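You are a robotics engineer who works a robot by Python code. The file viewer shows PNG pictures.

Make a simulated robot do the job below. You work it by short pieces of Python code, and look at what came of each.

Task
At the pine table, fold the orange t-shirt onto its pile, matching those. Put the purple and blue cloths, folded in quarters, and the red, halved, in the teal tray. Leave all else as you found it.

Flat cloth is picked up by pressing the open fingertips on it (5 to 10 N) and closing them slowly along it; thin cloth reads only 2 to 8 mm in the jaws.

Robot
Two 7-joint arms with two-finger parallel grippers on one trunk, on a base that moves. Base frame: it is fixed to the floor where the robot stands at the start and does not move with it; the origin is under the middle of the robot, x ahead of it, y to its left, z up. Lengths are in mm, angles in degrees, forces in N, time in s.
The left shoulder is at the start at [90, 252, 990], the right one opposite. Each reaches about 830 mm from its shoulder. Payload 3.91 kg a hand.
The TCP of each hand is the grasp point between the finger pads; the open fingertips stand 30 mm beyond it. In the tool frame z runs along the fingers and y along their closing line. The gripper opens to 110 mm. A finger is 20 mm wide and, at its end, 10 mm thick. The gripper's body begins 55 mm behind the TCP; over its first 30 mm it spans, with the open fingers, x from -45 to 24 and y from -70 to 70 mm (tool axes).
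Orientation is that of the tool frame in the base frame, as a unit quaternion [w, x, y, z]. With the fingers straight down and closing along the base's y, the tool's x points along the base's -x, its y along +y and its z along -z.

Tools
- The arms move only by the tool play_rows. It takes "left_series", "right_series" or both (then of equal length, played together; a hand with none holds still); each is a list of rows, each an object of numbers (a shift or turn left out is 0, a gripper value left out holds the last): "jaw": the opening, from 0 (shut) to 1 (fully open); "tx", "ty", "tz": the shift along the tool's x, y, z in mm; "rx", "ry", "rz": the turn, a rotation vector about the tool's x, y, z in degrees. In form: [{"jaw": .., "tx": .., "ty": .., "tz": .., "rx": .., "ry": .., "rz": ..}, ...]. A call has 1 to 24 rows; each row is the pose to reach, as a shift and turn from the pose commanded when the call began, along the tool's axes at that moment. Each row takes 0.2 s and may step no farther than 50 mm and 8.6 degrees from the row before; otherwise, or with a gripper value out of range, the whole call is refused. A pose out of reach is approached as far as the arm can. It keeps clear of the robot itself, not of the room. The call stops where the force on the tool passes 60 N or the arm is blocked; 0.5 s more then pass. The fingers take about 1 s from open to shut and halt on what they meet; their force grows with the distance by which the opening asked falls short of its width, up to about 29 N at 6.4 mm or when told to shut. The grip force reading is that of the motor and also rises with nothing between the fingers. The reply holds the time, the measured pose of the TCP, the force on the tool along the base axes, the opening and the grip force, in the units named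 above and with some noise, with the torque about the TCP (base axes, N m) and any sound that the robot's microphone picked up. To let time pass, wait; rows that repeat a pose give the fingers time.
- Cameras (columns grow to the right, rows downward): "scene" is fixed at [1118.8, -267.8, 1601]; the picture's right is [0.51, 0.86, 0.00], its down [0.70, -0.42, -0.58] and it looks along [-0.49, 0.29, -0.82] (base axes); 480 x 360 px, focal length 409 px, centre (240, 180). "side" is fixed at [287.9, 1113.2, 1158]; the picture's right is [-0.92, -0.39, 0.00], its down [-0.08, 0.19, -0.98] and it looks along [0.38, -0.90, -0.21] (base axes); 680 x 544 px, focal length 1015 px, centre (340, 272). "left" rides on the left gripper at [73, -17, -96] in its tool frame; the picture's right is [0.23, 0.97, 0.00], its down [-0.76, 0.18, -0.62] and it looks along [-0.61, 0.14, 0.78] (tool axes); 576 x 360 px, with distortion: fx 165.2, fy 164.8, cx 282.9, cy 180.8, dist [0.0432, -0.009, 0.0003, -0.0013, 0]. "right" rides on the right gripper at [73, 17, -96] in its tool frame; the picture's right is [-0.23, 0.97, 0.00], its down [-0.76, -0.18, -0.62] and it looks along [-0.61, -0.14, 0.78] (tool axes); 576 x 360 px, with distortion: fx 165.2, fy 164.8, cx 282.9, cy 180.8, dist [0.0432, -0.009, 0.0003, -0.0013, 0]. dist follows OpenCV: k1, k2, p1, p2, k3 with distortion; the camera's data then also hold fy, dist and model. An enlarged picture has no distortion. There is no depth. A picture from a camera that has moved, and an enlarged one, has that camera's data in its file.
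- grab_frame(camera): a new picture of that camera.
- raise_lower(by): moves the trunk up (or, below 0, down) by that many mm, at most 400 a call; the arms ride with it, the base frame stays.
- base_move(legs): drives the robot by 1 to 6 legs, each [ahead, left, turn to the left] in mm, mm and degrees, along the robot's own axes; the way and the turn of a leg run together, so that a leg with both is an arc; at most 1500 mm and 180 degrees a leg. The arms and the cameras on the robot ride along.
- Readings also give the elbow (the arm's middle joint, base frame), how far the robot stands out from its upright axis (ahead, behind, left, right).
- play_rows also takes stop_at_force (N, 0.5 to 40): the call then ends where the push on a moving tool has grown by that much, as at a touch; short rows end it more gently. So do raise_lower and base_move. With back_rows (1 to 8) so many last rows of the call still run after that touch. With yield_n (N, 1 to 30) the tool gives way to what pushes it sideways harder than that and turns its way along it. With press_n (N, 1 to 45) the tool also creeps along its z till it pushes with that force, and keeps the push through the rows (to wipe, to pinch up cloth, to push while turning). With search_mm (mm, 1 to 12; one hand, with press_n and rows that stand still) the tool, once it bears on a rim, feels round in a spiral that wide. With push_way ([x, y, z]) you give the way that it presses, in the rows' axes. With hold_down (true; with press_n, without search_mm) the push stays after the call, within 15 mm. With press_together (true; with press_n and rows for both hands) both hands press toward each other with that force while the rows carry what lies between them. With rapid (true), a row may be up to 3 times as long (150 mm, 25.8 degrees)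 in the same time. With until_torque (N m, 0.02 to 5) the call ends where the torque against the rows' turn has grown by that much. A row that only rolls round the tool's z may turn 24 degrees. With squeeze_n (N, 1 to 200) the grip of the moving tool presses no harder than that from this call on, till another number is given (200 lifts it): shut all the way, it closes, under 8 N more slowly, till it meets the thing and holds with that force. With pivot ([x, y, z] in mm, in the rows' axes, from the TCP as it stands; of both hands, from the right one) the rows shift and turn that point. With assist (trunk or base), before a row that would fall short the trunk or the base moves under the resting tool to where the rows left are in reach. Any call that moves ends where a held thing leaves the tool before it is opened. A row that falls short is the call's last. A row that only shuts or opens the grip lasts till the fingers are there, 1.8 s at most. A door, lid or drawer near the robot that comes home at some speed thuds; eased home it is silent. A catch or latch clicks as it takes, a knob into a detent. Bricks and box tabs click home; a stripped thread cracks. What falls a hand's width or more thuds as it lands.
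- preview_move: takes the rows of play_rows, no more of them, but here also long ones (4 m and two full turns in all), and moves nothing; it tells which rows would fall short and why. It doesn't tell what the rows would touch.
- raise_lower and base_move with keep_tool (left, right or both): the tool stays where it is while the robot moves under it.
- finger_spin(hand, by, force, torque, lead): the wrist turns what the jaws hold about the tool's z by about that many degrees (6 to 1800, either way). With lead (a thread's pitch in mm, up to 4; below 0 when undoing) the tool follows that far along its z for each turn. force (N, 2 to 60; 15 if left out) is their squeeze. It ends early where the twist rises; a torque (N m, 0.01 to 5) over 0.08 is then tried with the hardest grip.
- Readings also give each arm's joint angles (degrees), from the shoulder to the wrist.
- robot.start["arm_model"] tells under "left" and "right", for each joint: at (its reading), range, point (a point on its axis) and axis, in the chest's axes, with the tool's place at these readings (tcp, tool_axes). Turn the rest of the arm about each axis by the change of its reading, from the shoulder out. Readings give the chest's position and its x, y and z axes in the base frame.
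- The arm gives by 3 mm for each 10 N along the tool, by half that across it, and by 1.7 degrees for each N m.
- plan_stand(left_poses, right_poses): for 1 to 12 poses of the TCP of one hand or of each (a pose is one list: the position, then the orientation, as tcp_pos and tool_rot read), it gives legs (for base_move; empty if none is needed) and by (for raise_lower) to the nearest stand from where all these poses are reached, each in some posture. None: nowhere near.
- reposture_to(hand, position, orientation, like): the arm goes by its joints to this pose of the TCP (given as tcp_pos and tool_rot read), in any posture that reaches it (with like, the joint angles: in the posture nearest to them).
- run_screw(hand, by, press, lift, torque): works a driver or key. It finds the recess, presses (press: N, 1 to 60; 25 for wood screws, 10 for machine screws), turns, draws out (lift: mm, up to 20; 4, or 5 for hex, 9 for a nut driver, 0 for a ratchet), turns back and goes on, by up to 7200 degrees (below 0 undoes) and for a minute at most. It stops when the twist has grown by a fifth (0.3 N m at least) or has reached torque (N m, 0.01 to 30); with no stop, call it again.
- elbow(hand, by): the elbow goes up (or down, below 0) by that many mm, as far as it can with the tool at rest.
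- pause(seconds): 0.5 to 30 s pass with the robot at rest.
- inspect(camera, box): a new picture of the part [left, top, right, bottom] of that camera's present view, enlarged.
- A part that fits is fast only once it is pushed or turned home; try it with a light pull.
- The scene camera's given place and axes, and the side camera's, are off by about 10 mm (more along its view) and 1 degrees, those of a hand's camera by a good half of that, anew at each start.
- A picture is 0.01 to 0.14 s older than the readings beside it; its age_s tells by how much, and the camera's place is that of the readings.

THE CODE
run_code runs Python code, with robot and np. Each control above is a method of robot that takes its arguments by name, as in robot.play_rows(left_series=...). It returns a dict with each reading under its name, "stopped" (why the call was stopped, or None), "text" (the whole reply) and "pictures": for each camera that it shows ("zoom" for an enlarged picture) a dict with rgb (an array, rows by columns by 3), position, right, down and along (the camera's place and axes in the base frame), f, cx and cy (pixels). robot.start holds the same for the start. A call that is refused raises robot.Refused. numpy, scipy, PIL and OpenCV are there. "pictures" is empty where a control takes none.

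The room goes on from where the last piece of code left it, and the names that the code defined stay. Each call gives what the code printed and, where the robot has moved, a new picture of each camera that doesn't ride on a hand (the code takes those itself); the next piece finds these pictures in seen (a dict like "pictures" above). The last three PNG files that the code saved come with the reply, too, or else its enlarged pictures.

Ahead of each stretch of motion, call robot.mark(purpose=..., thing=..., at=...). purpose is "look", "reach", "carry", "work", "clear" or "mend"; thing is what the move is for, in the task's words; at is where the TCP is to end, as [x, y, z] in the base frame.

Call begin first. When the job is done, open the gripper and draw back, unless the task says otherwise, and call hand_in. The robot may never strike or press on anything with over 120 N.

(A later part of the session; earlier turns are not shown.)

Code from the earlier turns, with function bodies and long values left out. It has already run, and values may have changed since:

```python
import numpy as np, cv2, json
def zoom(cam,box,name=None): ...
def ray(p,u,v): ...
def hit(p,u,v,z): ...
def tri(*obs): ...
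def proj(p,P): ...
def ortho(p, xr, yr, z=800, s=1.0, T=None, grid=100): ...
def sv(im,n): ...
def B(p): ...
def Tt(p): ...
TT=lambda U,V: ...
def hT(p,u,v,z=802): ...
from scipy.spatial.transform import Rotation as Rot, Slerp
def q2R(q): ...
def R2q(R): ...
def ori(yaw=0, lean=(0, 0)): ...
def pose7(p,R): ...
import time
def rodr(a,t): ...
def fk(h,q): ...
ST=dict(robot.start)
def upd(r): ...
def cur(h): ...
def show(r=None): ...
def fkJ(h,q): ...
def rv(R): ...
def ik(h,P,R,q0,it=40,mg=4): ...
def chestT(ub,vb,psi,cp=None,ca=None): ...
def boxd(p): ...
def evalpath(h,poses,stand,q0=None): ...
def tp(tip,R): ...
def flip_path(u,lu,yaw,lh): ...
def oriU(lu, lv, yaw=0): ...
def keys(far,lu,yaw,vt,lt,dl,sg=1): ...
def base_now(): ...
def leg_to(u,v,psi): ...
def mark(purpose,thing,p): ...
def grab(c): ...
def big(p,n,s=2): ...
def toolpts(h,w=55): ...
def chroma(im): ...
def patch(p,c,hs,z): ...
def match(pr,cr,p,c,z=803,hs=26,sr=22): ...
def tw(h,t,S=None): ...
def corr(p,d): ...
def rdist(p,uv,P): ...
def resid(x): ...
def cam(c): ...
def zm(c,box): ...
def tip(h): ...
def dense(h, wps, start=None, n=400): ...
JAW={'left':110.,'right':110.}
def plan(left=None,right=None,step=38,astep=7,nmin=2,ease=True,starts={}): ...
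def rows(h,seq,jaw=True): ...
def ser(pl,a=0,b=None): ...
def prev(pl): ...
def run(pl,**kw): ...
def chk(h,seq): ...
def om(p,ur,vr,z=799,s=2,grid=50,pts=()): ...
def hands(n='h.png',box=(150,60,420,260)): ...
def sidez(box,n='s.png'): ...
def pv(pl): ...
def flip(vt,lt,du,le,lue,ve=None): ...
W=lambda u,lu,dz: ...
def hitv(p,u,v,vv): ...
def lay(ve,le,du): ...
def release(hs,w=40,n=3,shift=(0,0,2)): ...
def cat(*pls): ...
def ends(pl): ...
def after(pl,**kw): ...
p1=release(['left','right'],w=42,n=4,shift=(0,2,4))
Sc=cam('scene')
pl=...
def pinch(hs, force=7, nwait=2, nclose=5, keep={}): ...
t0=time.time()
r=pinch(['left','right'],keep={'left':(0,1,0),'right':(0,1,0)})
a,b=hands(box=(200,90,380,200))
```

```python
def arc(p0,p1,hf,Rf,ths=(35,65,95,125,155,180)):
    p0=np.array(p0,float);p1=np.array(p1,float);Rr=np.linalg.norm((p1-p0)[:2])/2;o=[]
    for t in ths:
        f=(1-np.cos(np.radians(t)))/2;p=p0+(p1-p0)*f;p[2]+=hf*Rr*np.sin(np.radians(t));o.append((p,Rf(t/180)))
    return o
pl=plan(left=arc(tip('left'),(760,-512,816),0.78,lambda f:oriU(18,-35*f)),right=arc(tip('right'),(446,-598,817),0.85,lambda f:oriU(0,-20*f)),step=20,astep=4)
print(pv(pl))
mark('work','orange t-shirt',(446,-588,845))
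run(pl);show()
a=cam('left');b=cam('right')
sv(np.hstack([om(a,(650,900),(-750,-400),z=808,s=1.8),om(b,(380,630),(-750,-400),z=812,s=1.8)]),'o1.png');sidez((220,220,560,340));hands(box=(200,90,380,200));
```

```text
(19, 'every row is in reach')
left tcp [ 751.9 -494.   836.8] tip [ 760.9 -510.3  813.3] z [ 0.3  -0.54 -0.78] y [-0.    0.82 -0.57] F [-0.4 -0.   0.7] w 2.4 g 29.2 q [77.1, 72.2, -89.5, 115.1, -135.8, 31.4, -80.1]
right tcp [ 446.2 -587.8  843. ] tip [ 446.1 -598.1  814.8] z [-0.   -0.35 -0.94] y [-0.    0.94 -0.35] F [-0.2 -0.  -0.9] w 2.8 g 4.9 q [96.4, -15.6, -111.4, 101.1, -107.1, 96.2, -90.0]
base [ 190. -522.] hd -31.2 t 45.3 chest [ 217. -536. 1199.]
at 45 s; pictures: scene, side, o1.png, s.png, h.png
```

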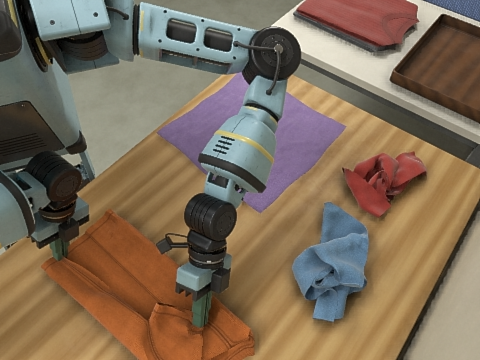

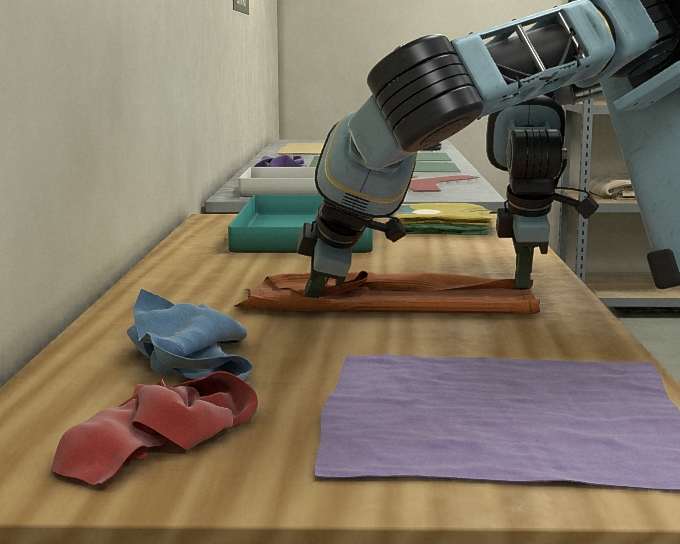

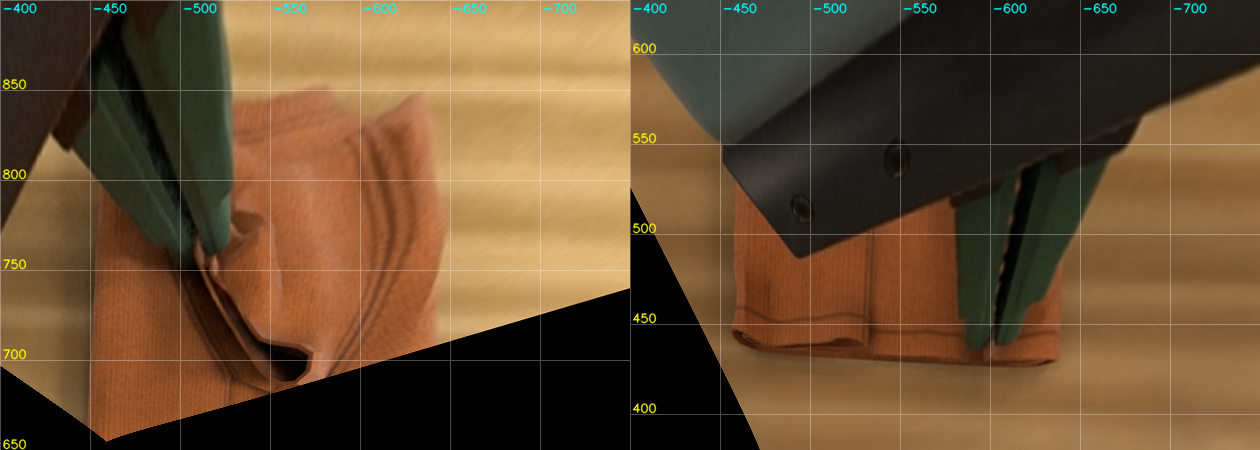

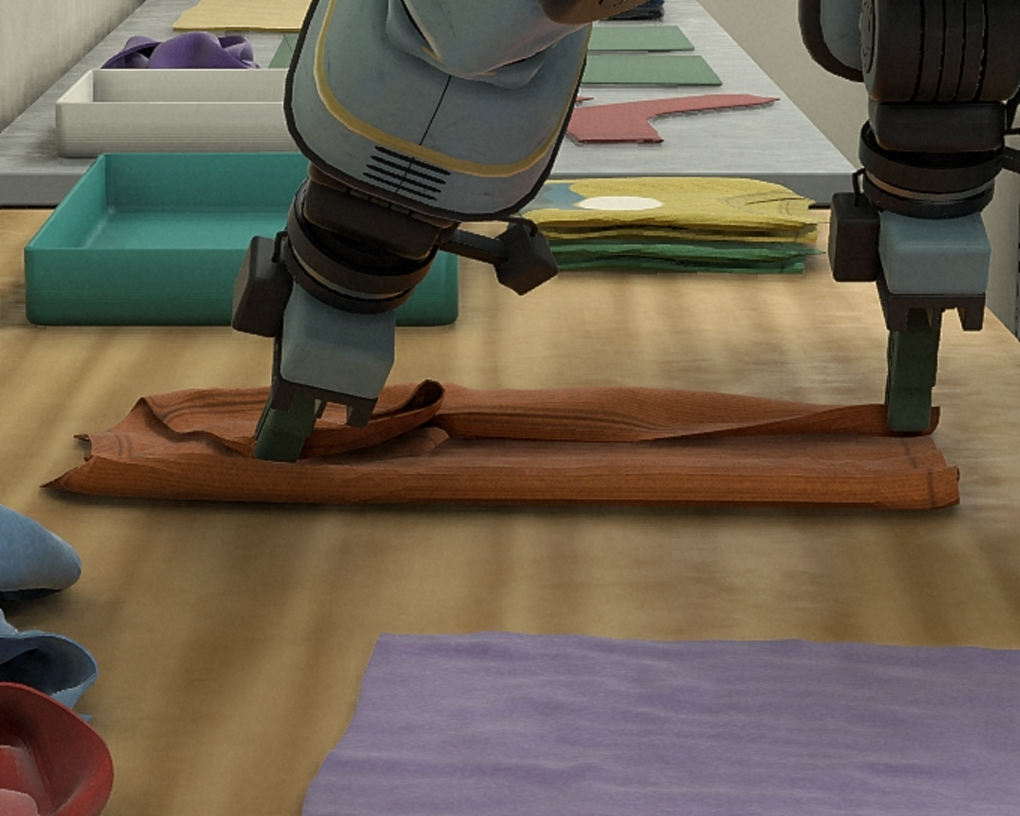

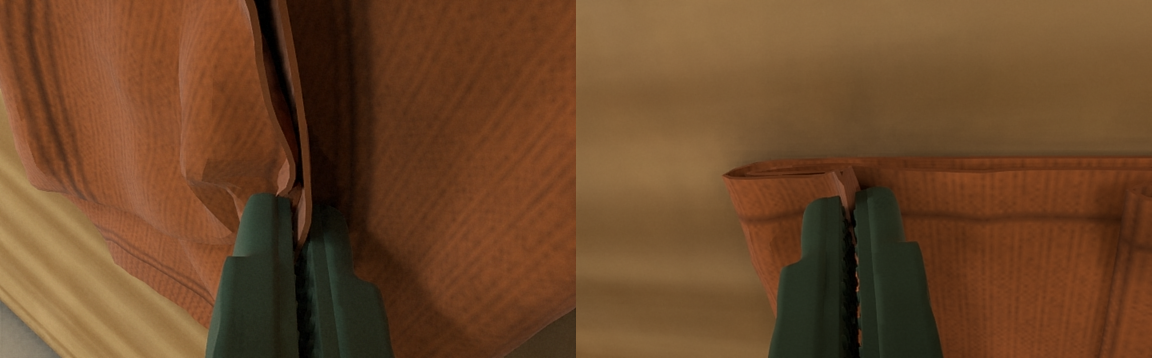

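```python
p0=plan(left=[((761,-486,816),oriU(18,-38))],right=[((446,-588,817),oriU(0,-19))],step=12)
p1={h:[(p0[h][-1][0]+np.array((0,3,2))*(i+1),p0[h][-1][1],10+8*(i+1)) for i in range(3)] for h in p0}
pl=after(cat(p0,p1),left=[((761,-455,860),oriU(18,-30),36),((765,-470,905),oriU(18,-15),45)],right=[((446,-572,860),oriU(0,-12),36),((440,-580,905),oriU(0,-4),45)],step=30)
print(pv(pl))
mark('work','orange t-shirt',(446,-578,845));run({h:s[:len(p0[h])] for h,s in pl.items()})
mark('clear','orange t-shirt',(440,-580,935));run({h:s[len(p0[h]):] for h,s in pl.items()});show()
Sc=cam('scene');a=cam('left');b=cam('right')
sv(np.hstack([om(x,(380,920),(-720,-380),z=808,s=1.4) for x in(Sc,a,b)]),'o1.png');sidez((220,220,560,340));
```

```text
(12, 'every row is in reach')
left tcp [ 755.2 -463.3  933.7] tip [ 764.6 -470.5  906.2] z [ 0.31 -0.24 -0.92] y [ 0.    0.97 -0.25] F [-0.3 -0.1  0.2] w 45.6 g 0.0 q [94.1, 74.5, -87.4, 124.2, -118.9, 65.4, -90.9]
right tcp [ 440.3 -577.4  935.1] tip [ 440.3 -579.7  905.2] z [ 0.   -0.08 -1.  ] y [-0.    1.   -0.08] F [-0.5 -0.5 -0.1] w 45.8 g 0.1 q [99.2, -6.5, -95.1, 114.3, -102.0, 95.7, -90.4]
base [ 190. -522.] hd -31.2 t 48.8 chest [ 217. -536. 1199.]
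at 49 s; pictures: scene, side, o1.png, s.png
```

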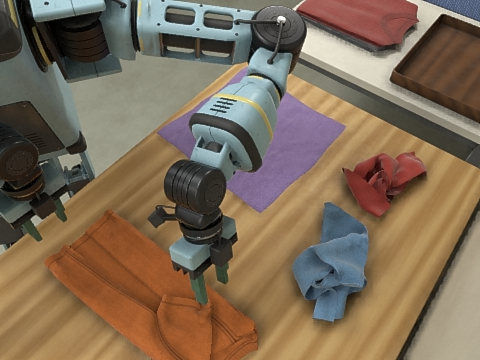

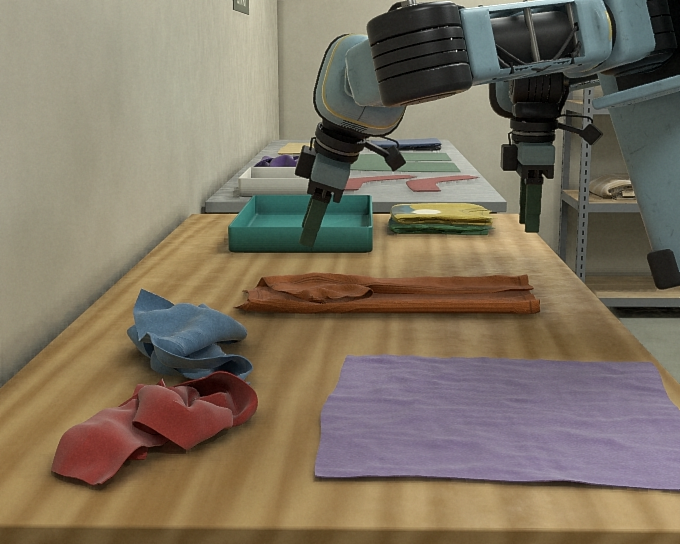

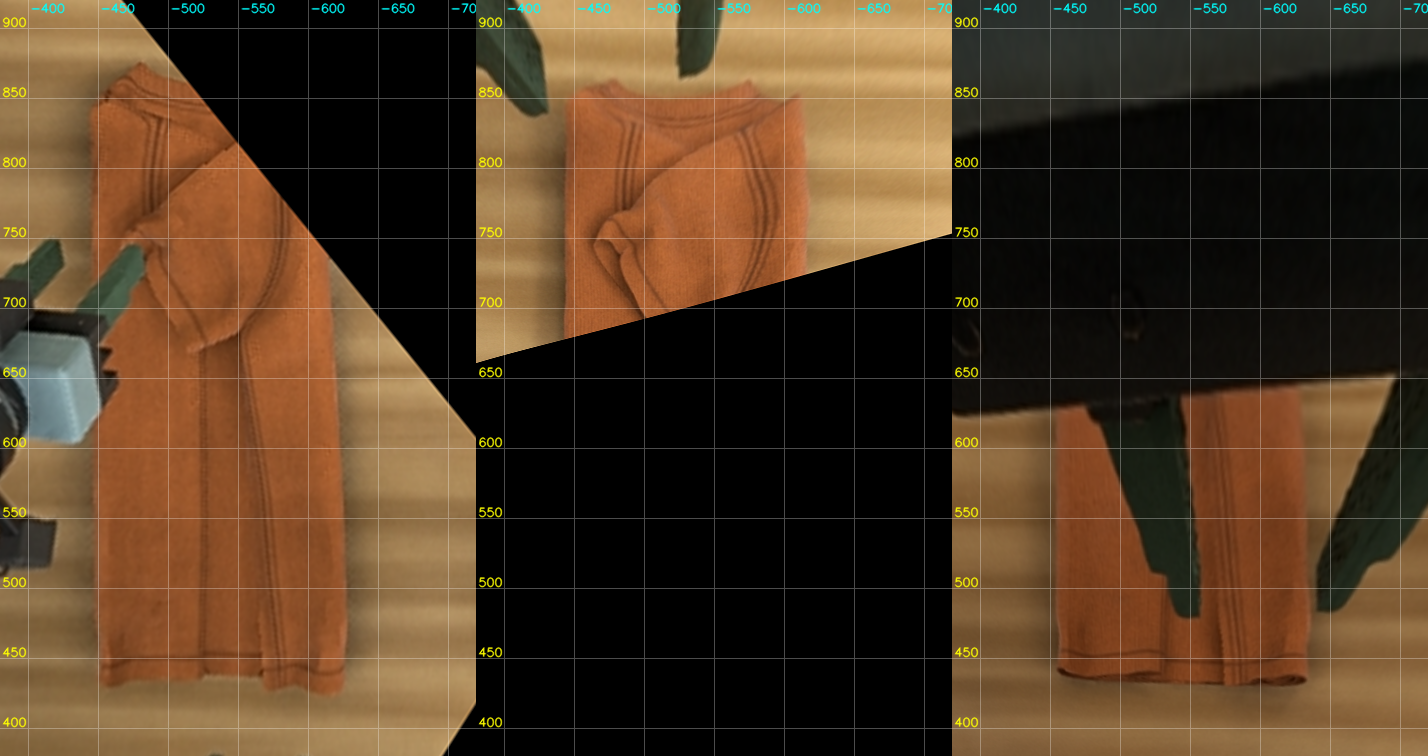

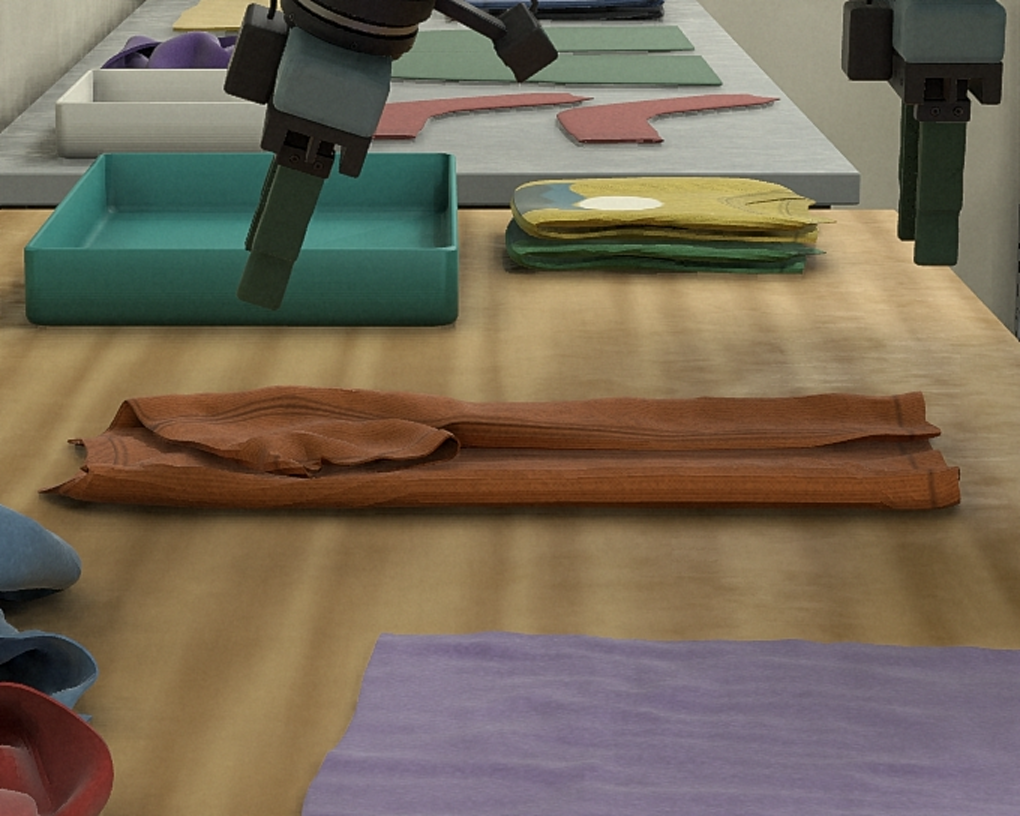

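```python
def oriV(h,out,lu,yaw=90):
    # closing along u, camera toward the other hand; out: hand's top leans outward; lu: fingers point toward +u
    s=1 if h=='left' else -1
    return Rot.from_euler('y',-lu,degrees=True).as_matrix()@Rot.from_euler('x',-s*out,degrees=True).as_matrix()@ori(s*yaw)
print(oriV('left',20,0).round(2))
for ub in(170,200,230,260,290):
    a=evalpath('left',[tp((450,-470,803),oriV('left',20,0)),tp((560,-470,950),oriV('left',20,10)),tp((700,-470,940),oriV('left',20,-5)),tp((825,-470,820),oriV('left',20,-20)),tp((850,-470,803),oriV('left',20,-10)),tp((700,-470,1050),oriV('left',20,10))],(ub,-537,0),q0=[95,60,-90,120,-110,70,-30])
    print(ub,[(round(x[1]),round(x[2])) for x in a],a[0][0].round(),a[3][0].round())
```

```text
[[-0.   -1.    0.  ]
 [-0.94  0.   -0.34]
 [ 0.34 -0.   -0.94]]
170 [(0, 138), (0, 156), (0, 265), (93, 324), (49, 337), (0, 206)] [  79.   41.  -97.  132. -128.   66.    4.] [ 96.  -9. -90.   6. -63.  93. -81.]
200 [(0, 110), (0, 128), (0, 251), (74, 334), (200, 309), (0, 199)] [  77.   41.  -98.  136. -133.   68.    8.] [ 96. -19. -86.   6. -73.  94. -90.]
230 [(2, 83), (2, 103), (0, 237), (13, 338), (2, 340), (0, 190)] [  74.   41. -100.  140. -137.   71.   12.] [ 94.   2. -85.  24. -75.  86. -68.]
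260 [(17, 68), (22, 98), (0, 226), (0, 335), (0, 332), (0, 174)] [  66.   39.  -96.  140. -139.   75.   10.] [ 90.   8. -76.  38. -84.  87. -60.]
290 [(31, 40), (42, 72), (0, 212), (0, 320), (0, 317), (0, 144)] [  59.   38.  -93.  140. -142.   79.    9.] [ 84.  14. -68.  54. -92.  89. -51.]
at 49 s; pictures: none, as the robot has not moved
```

```python
mark('reach','orange t-shirt',(450,-605,850))
r=upd(robot.base_move(legs=[leg_to(212,-537,0)],keep_tool='both'));show(r)
pl=plan(left=[((600,-450,905),oriV('left',8,5,45),48),((452,-468,845),oriV('left',22,5),48)],right=[((445,-600,890),oriV('right',10,3,45),48),((448,-608,845),oriV('right',22,5),48)],astep=7.5)
print(pv(pl))
```

```text
left tcp [ 754.  -457.3  932.7] tip [ 763.4 -464.5  905.1] z [ 0.31 -0.24 -0.92] y [-0.01  0.97 -0.25] F [-0.1  0.   0.2] w 45.6 g 0.1 q [97.6, 30.4, -87.3, 98.9, -114.2, 68.2, -106.5]
right tcp [ 440.  -574.5  935. ] tip [ 440.1 -576.8  905.1] z [ 0.   -0.08 -1.  ] y [-0.01  1.   -0.08] F [ 0.  -0.4 -0.2] w 45.8 g 0.1 q [96.4, 13.3, -94.7, 136.1, -103.1, 98.1, -57.0]
base [ 212. -536.] hd 0.7 t 53.9 chest [ 243. -536. 1199.]
(14, 'left hand would fall short: row 13, 14 (row 13: joint 4 at its end (1 is at the shoulder); short by 6.0 mm and 2.0 degrees; the last pose is in reach with the trunk moved by 50.0 mm; with assist the robot looks for a place from wh')
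at 54 s; pictures: scene, side
```

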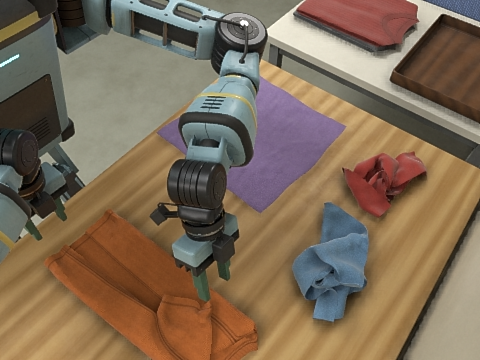

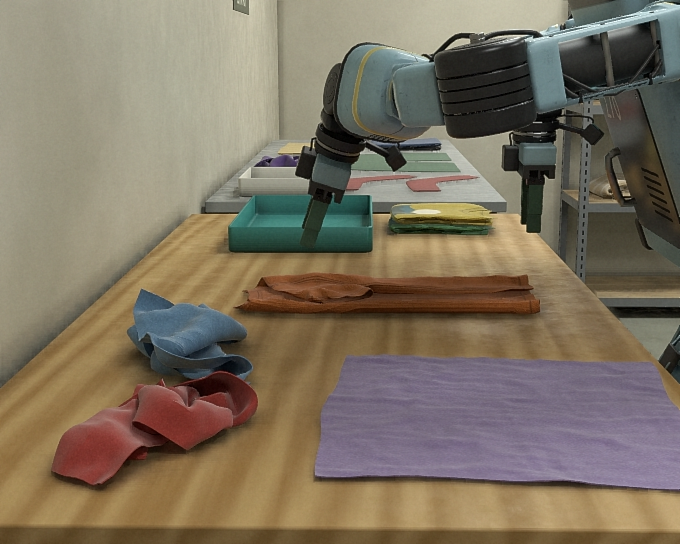

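```python
pl=plan(left=[((600,-455,895),oriV('left',8,3,45),46),((446,-472,835),oriV('left',19,0),46)],right=[((445,-598,885),oriV('right',10,0,45),46),((444,-606,838),oriV('right',19,0),46)],astep=7.5)
t=pv(pl);print(t)
if 'every row' in t[1]:
    run(pl);show()
    a=cam('left');b=cam('right')
    sv(np.hstack([om(x,(380,560),(-680,-400),z=808,s=2.5) for x in(a,b)]),'o1.png')
```

```text
(14, 'right hand would fall short: row 8, 9, 10, 11 (row 8: joint 4 at its end (1 is at the shoulder); short by 6.0 mm and 7.0 degrees; another posture of the arm reaches the last pose; with assist the robot looks for a place from which')
at 54 s; pictures: scene, side
```

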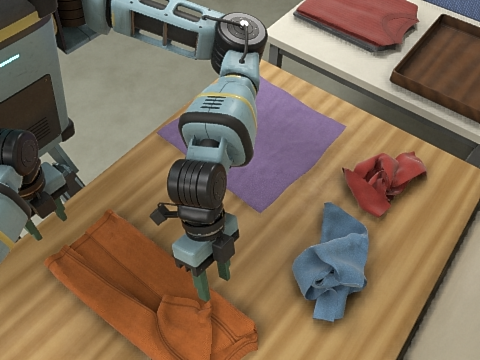

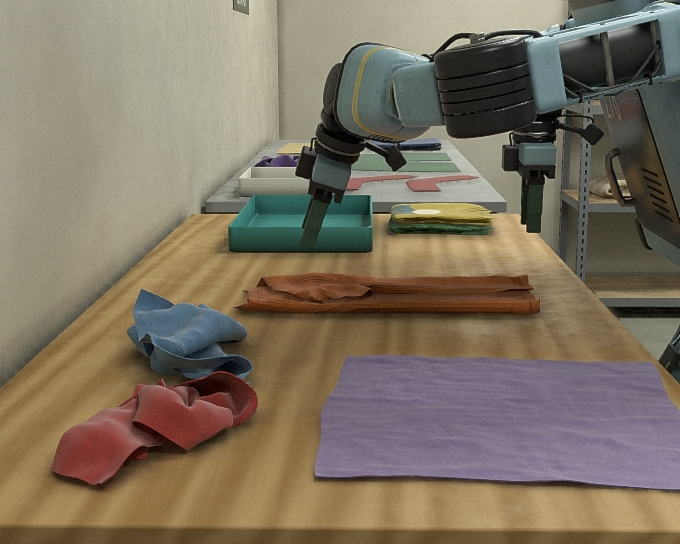

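```python
for um,zmid in((462,862),(480,865),(500,865)):
    pl=plan(left=[((600,-455,895),oriV('left',8,3,45),46),((446,-472,835),oriV('left',19,0),46)],right=[((um,-598,zmid),oriV('right',9,0,45),46),((444,-606,838),oriV('right',19,0),46)],astep=7.5)
    t=pv(pl);print(t)
    if 'every row' in t[1]:break
if 'every row' in t[1]:
    run(pl);show()
    a=cam('left');b=cam('right')
    sv(np.hstack([om(x,(380,560),(-680,-400),z=808,s=2.5) for x in(a,b)]),'o1.png')
```

```text
(14, 'every row is in reach')
left tcp [ 445.9 -463.2  863.8] tip [ 445.8 -473.   835.4] z [-0.   -0.32 -0.95] y [-1. -0.  0.] F [-0.2 -0.2  0.5] w 45.6 g 0.1 q [68.9, 39.2, -86.9, 142.0, -131.2, 81.2, 7.9]
right tcp [ 444.5 -615.6  866.4] tip [ 444.4 -605.8  838. ] z [-0.    0.33 -0.95] y [ 1.  0. -0.] F [ 0.1 -0.4  0.9] w 45.8 g 0.1 q [68.9, 41.2, -86.9, 143.6, -131.4, 80.8, 8.6]
base [ 212. -536.] hd 0.7 t 57.1 chest [ 243. -536. 1199.]
at 57 s; pictures: scene, side, o1.png
```

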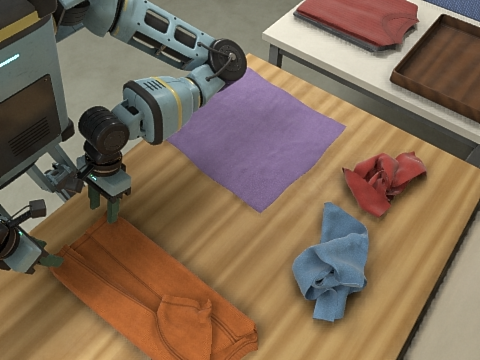

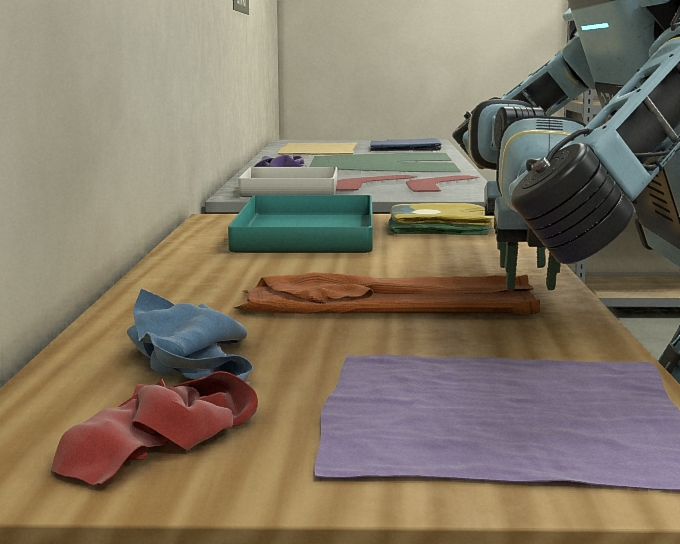

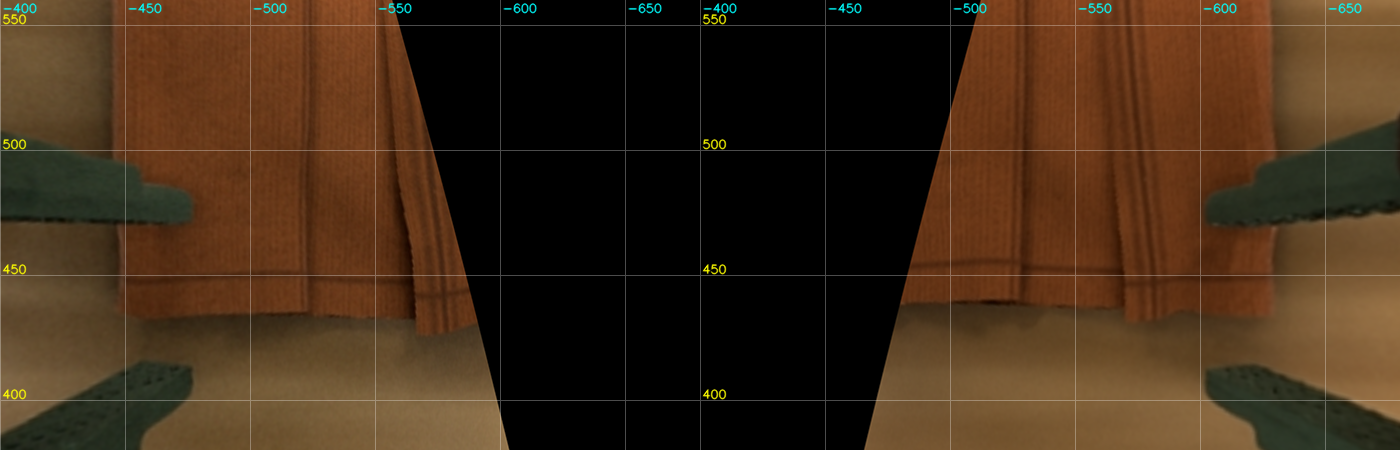

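```python
pl=plan(left=[((443,-473,812),oriV('left',19,3))],right=[((444,-603,816),oriV('right',19,3))],step=20)
print(pv(pl));run(pl);print(Tt(ST['left_elbow']).round(),Tt(ST['right_elbow']).round())
r=pinch(['left','right'],force=8,nwait=3,keep={'left':(1,0,0),'right':(1,0,0)})
a,b=hands(box=(200,90,380,200))
```

```text
(3, 'every row is in reach')
[451. -93. 997.] [ 457. -982. 1001.]
left tcp [ 462.1 -466.5  833.3] tip [ 463.7 -476.2  805. ] z [ 0.05 -0.33 -0.94] y [-1.    0.   -0.05] F [-2.1  1.1  8. ] w 5.6 g 5.8 q [66.6, 39.1, -88.9, 137.2, -137.5, 77.5, 4.4]
right tcp [ 462.2 -608.6  835.8] tip [ 463.9 -598.8  807.5] z [ 0.05  0.33 -0.94] y [ 1.   -0.01  0.06] F [-0.6 -0.4  5.2] w 4.0 g 3.7 q [66.5, 40.3, -88.8, 138.3, -138.1, 77.5, 5.7]
base [ 212. -536.] hd 0.7 t 60.5 chest [ 242. -537. 1199.]
at 60 s; pictures: scene, side, h.png
```

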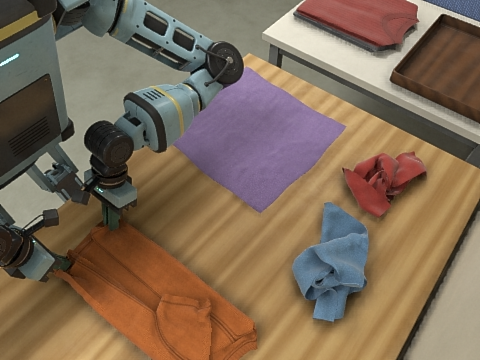

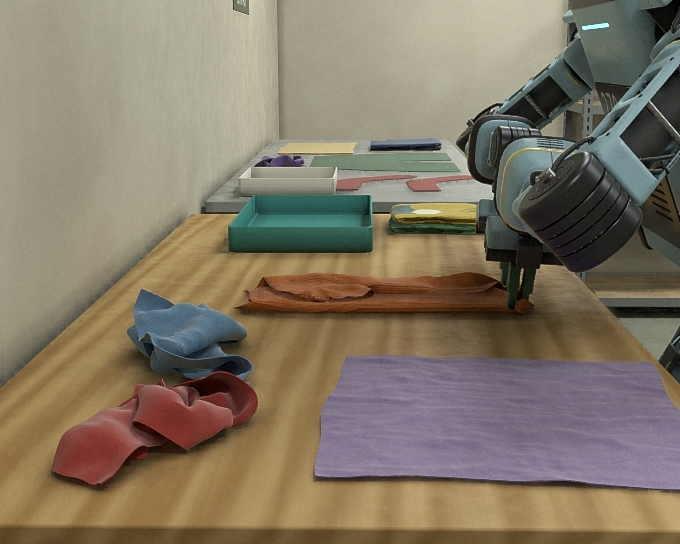

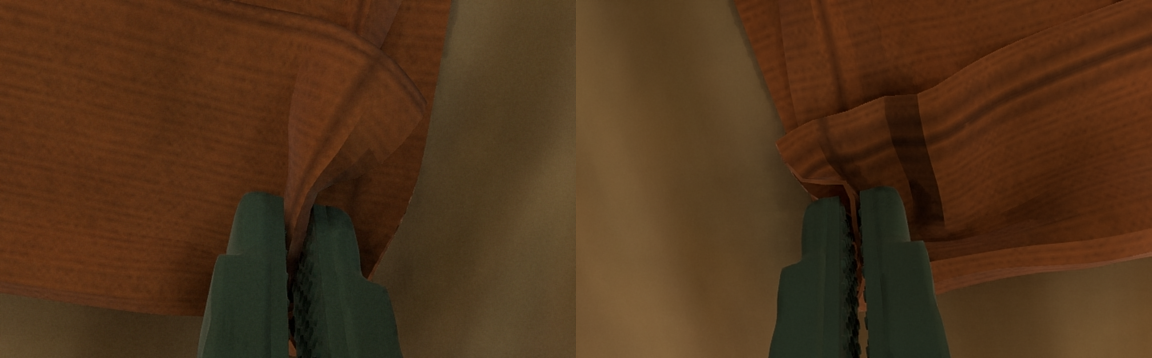

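```python
def br(im,g=0.65): return (255*(im/255.)**g).astype(np.uint8)
a=zm('left',[255,100,355,175]);b=zm('right',[230,100,330,175]);sv(br(cv2.resize(np.hstack([a['rgb'],b['rgb']]),None,fx=1.3,fy=1.3,interpolation=cv2.INTER_CUBIC)),'h.png')
z=zm('side',[450,250,560,330]);z2=zm('scene',[40,200,140,290]);sv(br(np.hstack([z['rgb'],cv2.resize(z2['rgb'],(725,544),interpolation=cv2.INTER_CUBIC)]),0.8),'s.png')
```

```text
at 60 s; pictures: h.png, s.png
```

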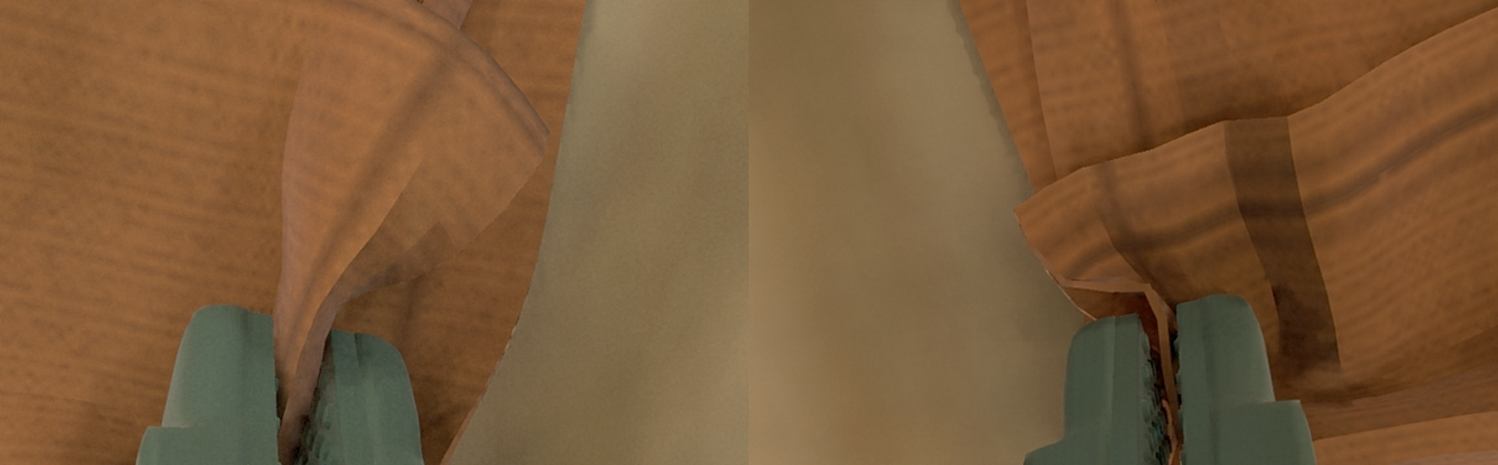

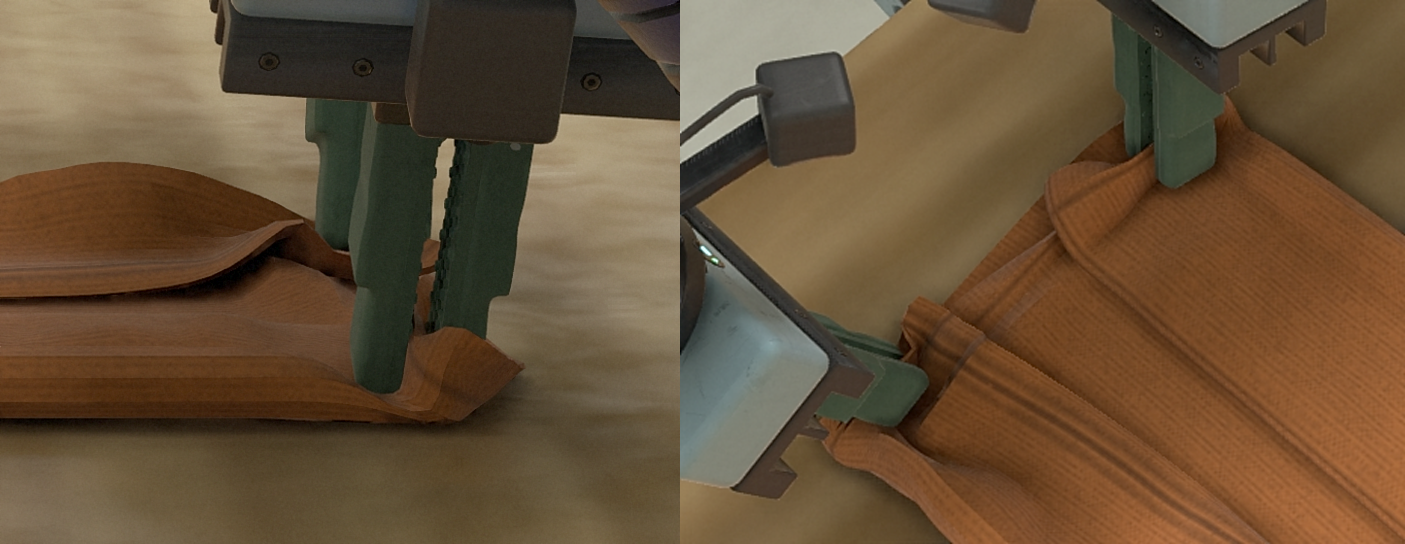

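```python
W=lambda h,v:[((478,v,850),oriV(h,17,0)),((530,v,920),oriV(h,16,0)),((600,v,965),oriV(h,16,0))]
pl=plan(left=W('left',-474),right=W('right',-602),step=20)
t=pv(pl);print(t)
mark('work','orange t-shirt',(600,-602,995))
if 'every row' in t[1]:
    run(pl);show()
    a,b=hands(box=(130,0,440,220));sidez((220,150,560,340));
```

```text
(13, 'every row is in reach')
left tcp [ 600.2 -465.1  991.4] tip [ 600.2 -473.4  962.6] z [ 0.   -0.28 -0.96] y [-1.  0. -0.] F [-0.3 -0.2  0.2] w 5.6 g 5.8 q [89.1, 33.5, -69.7, 121.7, -99.4, 90.0, -7.0]
right tcp [ 601.3 -610.1  991.9] tip [ 601.3 -601.8  963.1] z [ 0.    0.28 -0.96] y [1. 0. 0.] F [-0.2 -0.5  0.4] w 2.2 g 28.6 q [89.5, 35.3, -69.9, 122.6, -98.9, 89.3, -6.5]
base [ 212. -536.] hd 0.7 t 63.5 chest [ 242. -537. 1200.]
at 64 s; pictures: scene, side, h.png, s.png
```

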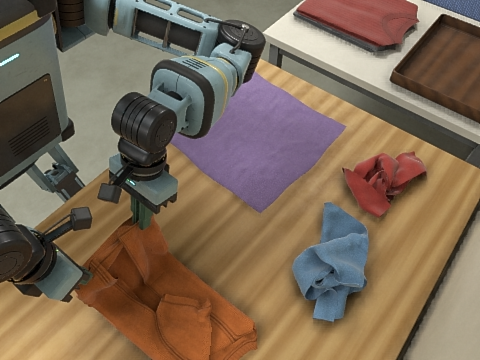

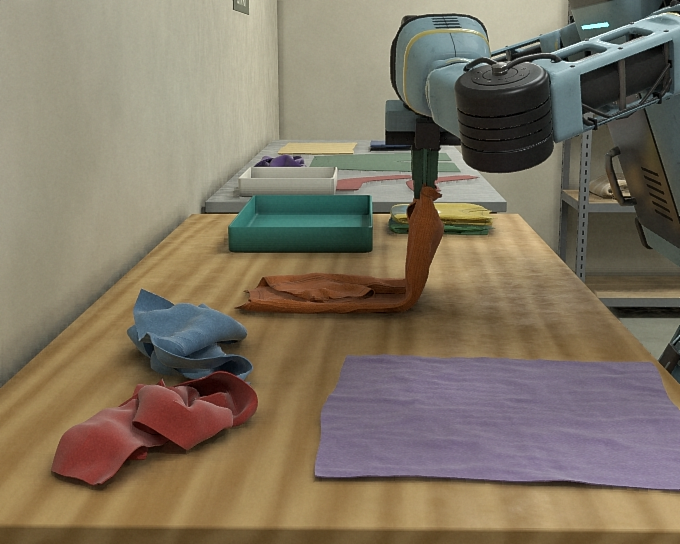

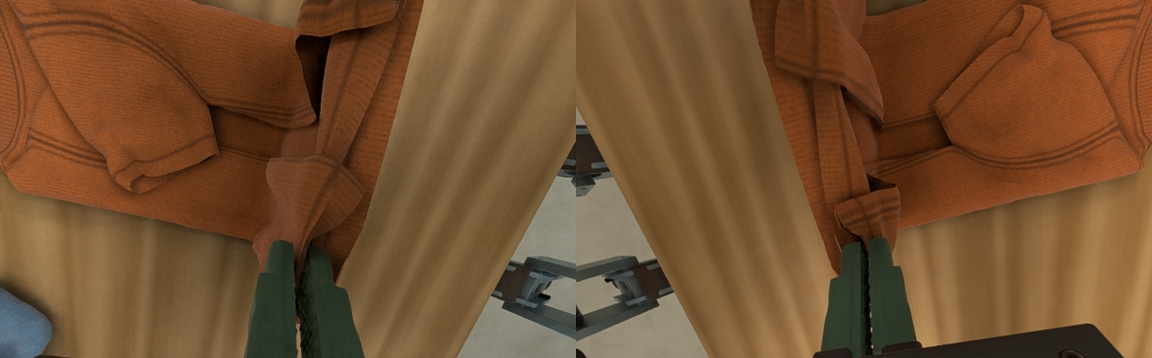

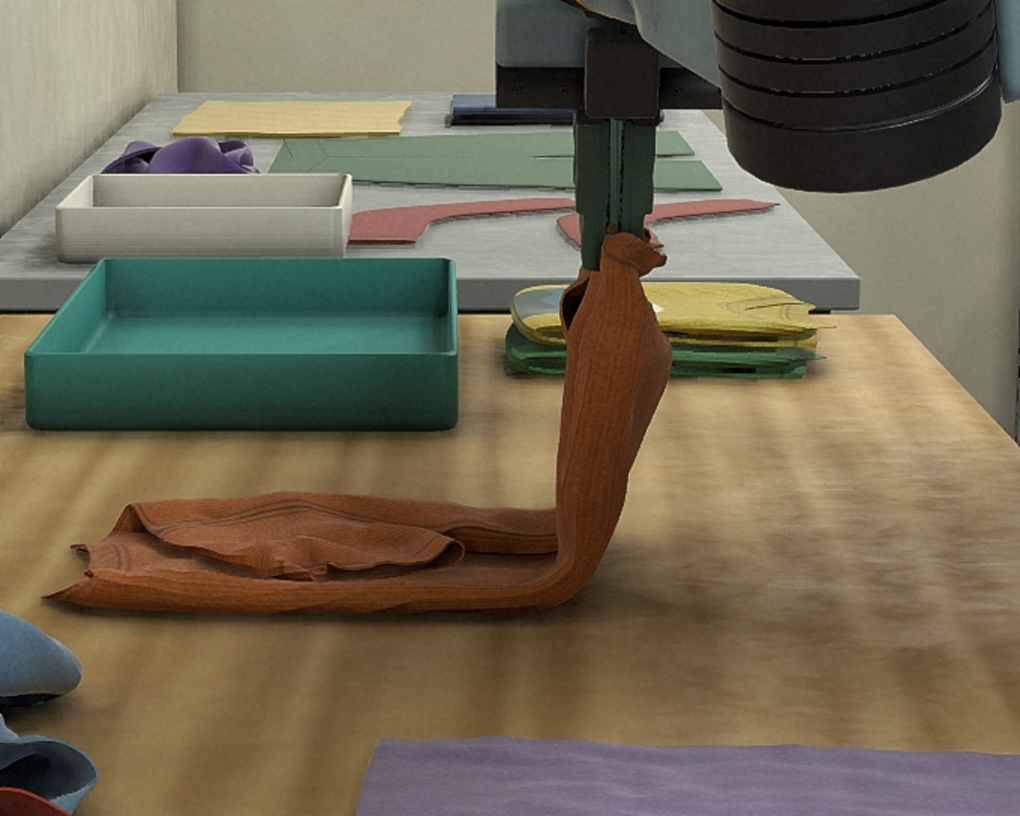

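```python
mark('work','orange t-shirt',(835,-602,850))
r=upd(robot.base_move(legs=[leg_to(282,-536,0.7)]));show(r)
W=lambda h,v,dz:[((735,v,935+dz),oriV(h,16,-10)),((795,v,875+dz),oriV(h,16,-20)),((822,v,824+dz),oriV(h,16,-26))]
pl=plan(left=W('left',-472,0),right=W('right',-600,2),step=20,astep=4)
t=pv(pl);print(t)
if 'every row' in t[1]:
    run(pl);show()
    a,b=hands(box=(130,0,440,220));sidez((210,220,430,340));
```

```text
left tcp [ 670.3 -464.8  991. ] tip [ 670.3 -473.1  962.2] z [ 0.   -0.28 -0.96] y [-1.  0. -0.] F [-0.1 -0.4  0. ] w 5.6 g 6.1 q [89.2, 33.5, -69.7, 121.7, -99.5, 90.0, -6.9]
right tcp [ 670.9 -609.6  991.5] tip [ 670.9 -601.3  962.7] z [-0.    0.28 -0.96] y [ 1.  0. -0.] F [ 0.  -0.5  0.5] w 2.2 g 29.6 q [89.5, 35.3, -69.9, 122.6, -99.0, 89.3, -6.5]
base [ 283. -539.] hd 0.4 t 65.2 chest [ 313. -536. 1200.]
(13, 'every row is in reach')
left tcp [ 833.4 -463.5  850.2] tip [ 820.8 -471.6  824.2] z [-0.42 -0.27 -0.87] y [-0.9  -0.    0.44] F [-0.4 -0.5  0.3] w 5.6 g 6.1 q [88.3, 5.3, -73.3, 38.1, -88.1, 94.7, -56.2]
right tcp [ 834.6 -608.3  852.5] tip [ 822.  -599.9  826.5] z [-0.42  0.28 -0.87] y [ 0.9  -0.   -0.43] F [ 0.8 -0.4  1.2] w 2.2 g 29.1 q [88.1, 7.6, -73.5, 41.1, -87.0, 94.3, -54.6]
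base [ 283. -539.] hd 0.4 t 68.2 chest [ 312. -536. 1200.]
at 68 s; pictures: scene, side, h.png, s.png
```

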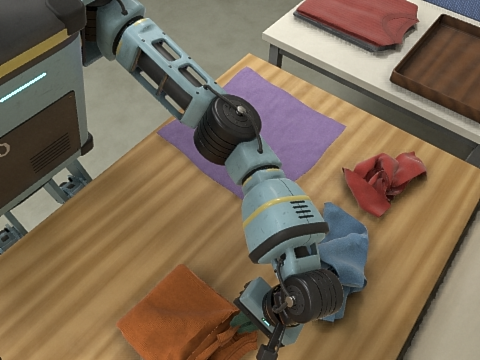

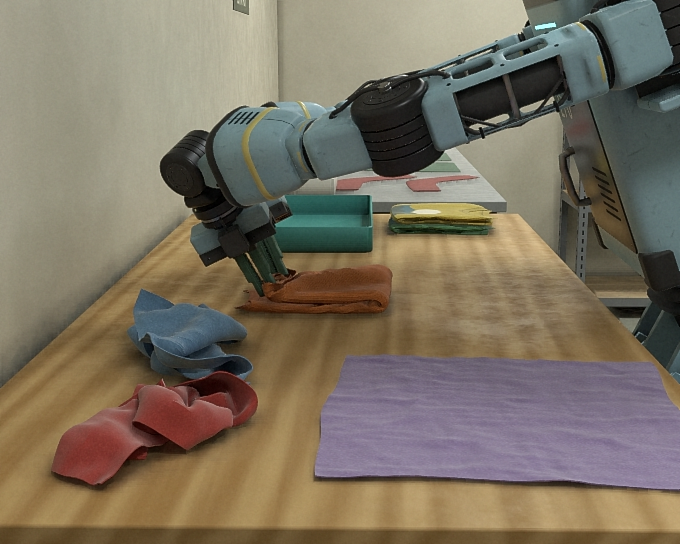

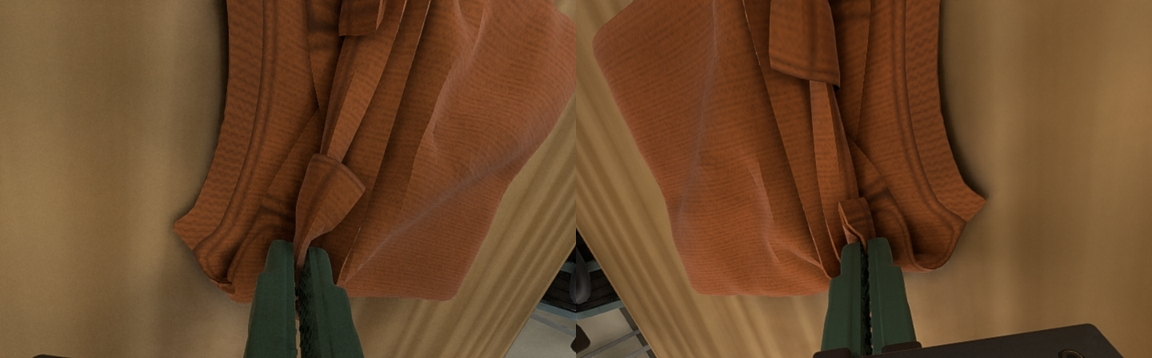

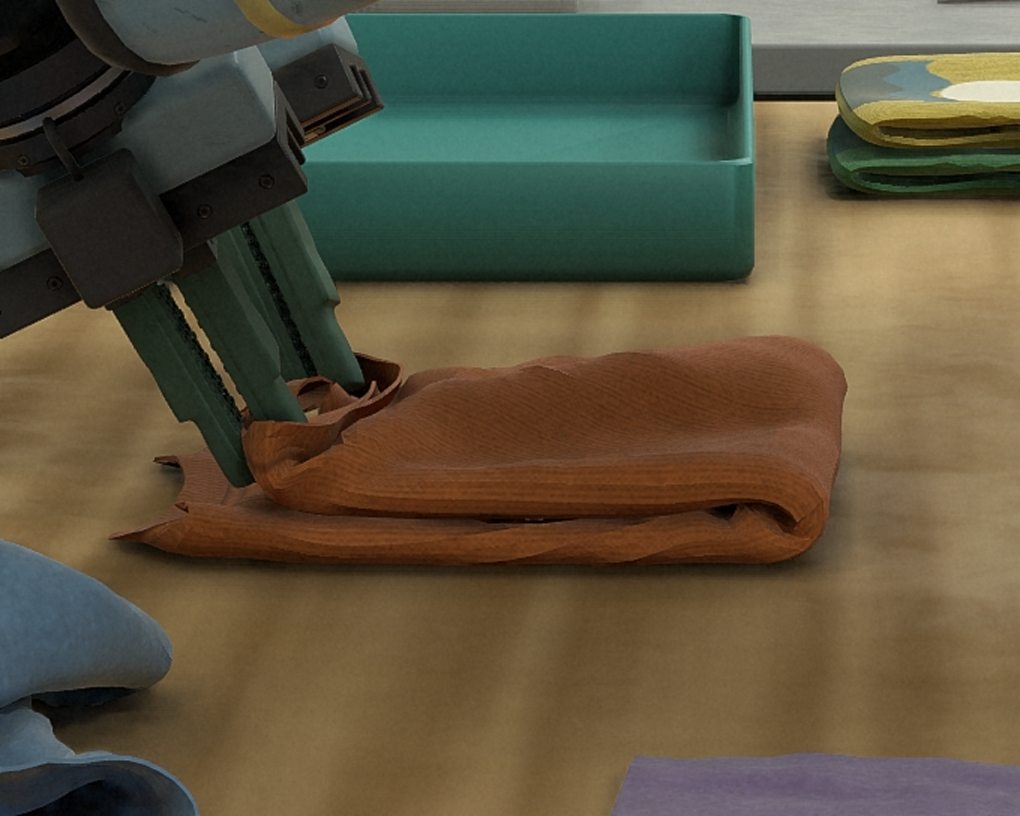

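```python
pl=plan(left=[((828,-472,825),oriV('left',16,-25),8),((842,-472,829),oriV('left',16,-20),30),((868,-472,850),oriV('left',16,-12),52)],
        right=[((829,-600,827),oriV('right',16,-25),8),((843,-600,831),oriV('right',16,-20),30),((869,-600,852),oriV('right',16,-12),52)],step=10,astep=4)
t=pv(pl);print(t)
mark('clear','orange t-shirt',(875,-605,880))
if 'every row' in t[1]:
    run(pl);show()
    a=cam('left');b=cam('right')
    sv(br(np.hstack([om(x,(610,910),(-680,-400),z=815,s=2.2) for x in(a,b)]),0.8),'o1.png');sidez((210,220,430,340));
```

```text
(7, 'every row is in reach')
left tcp [ 874.8 -463.9  878.3] tip [ 868.7 -472.2  850.1] z [-0.2  -0.28 -0.94] y [-0.98  0.    0.21] F [-0.1 -0.1  0.5] w 52.2 g 0.1 q [91.3, 8.3, -73.7, 45.0, -92.7, 86.7, -55.4]
right tcp [ 875.4 -608.1  880.7] tip [ 869.2 -599.9  852.5] z [-0.2   0.27 -0.94] y [ 0.98  0.   -0.21] F [ 0.4 -0.7  0.9] w 53.2 g 0.0 q [91.4, 10.3, -74.1, 47.5, -92.1, 86.7, -54.0]
base [ 283. -539.] hd 0.4 t 72.5 chest [ 312. -536. 1200.]
at 73 s; pictures: scene, side, o1.png, s.png
```

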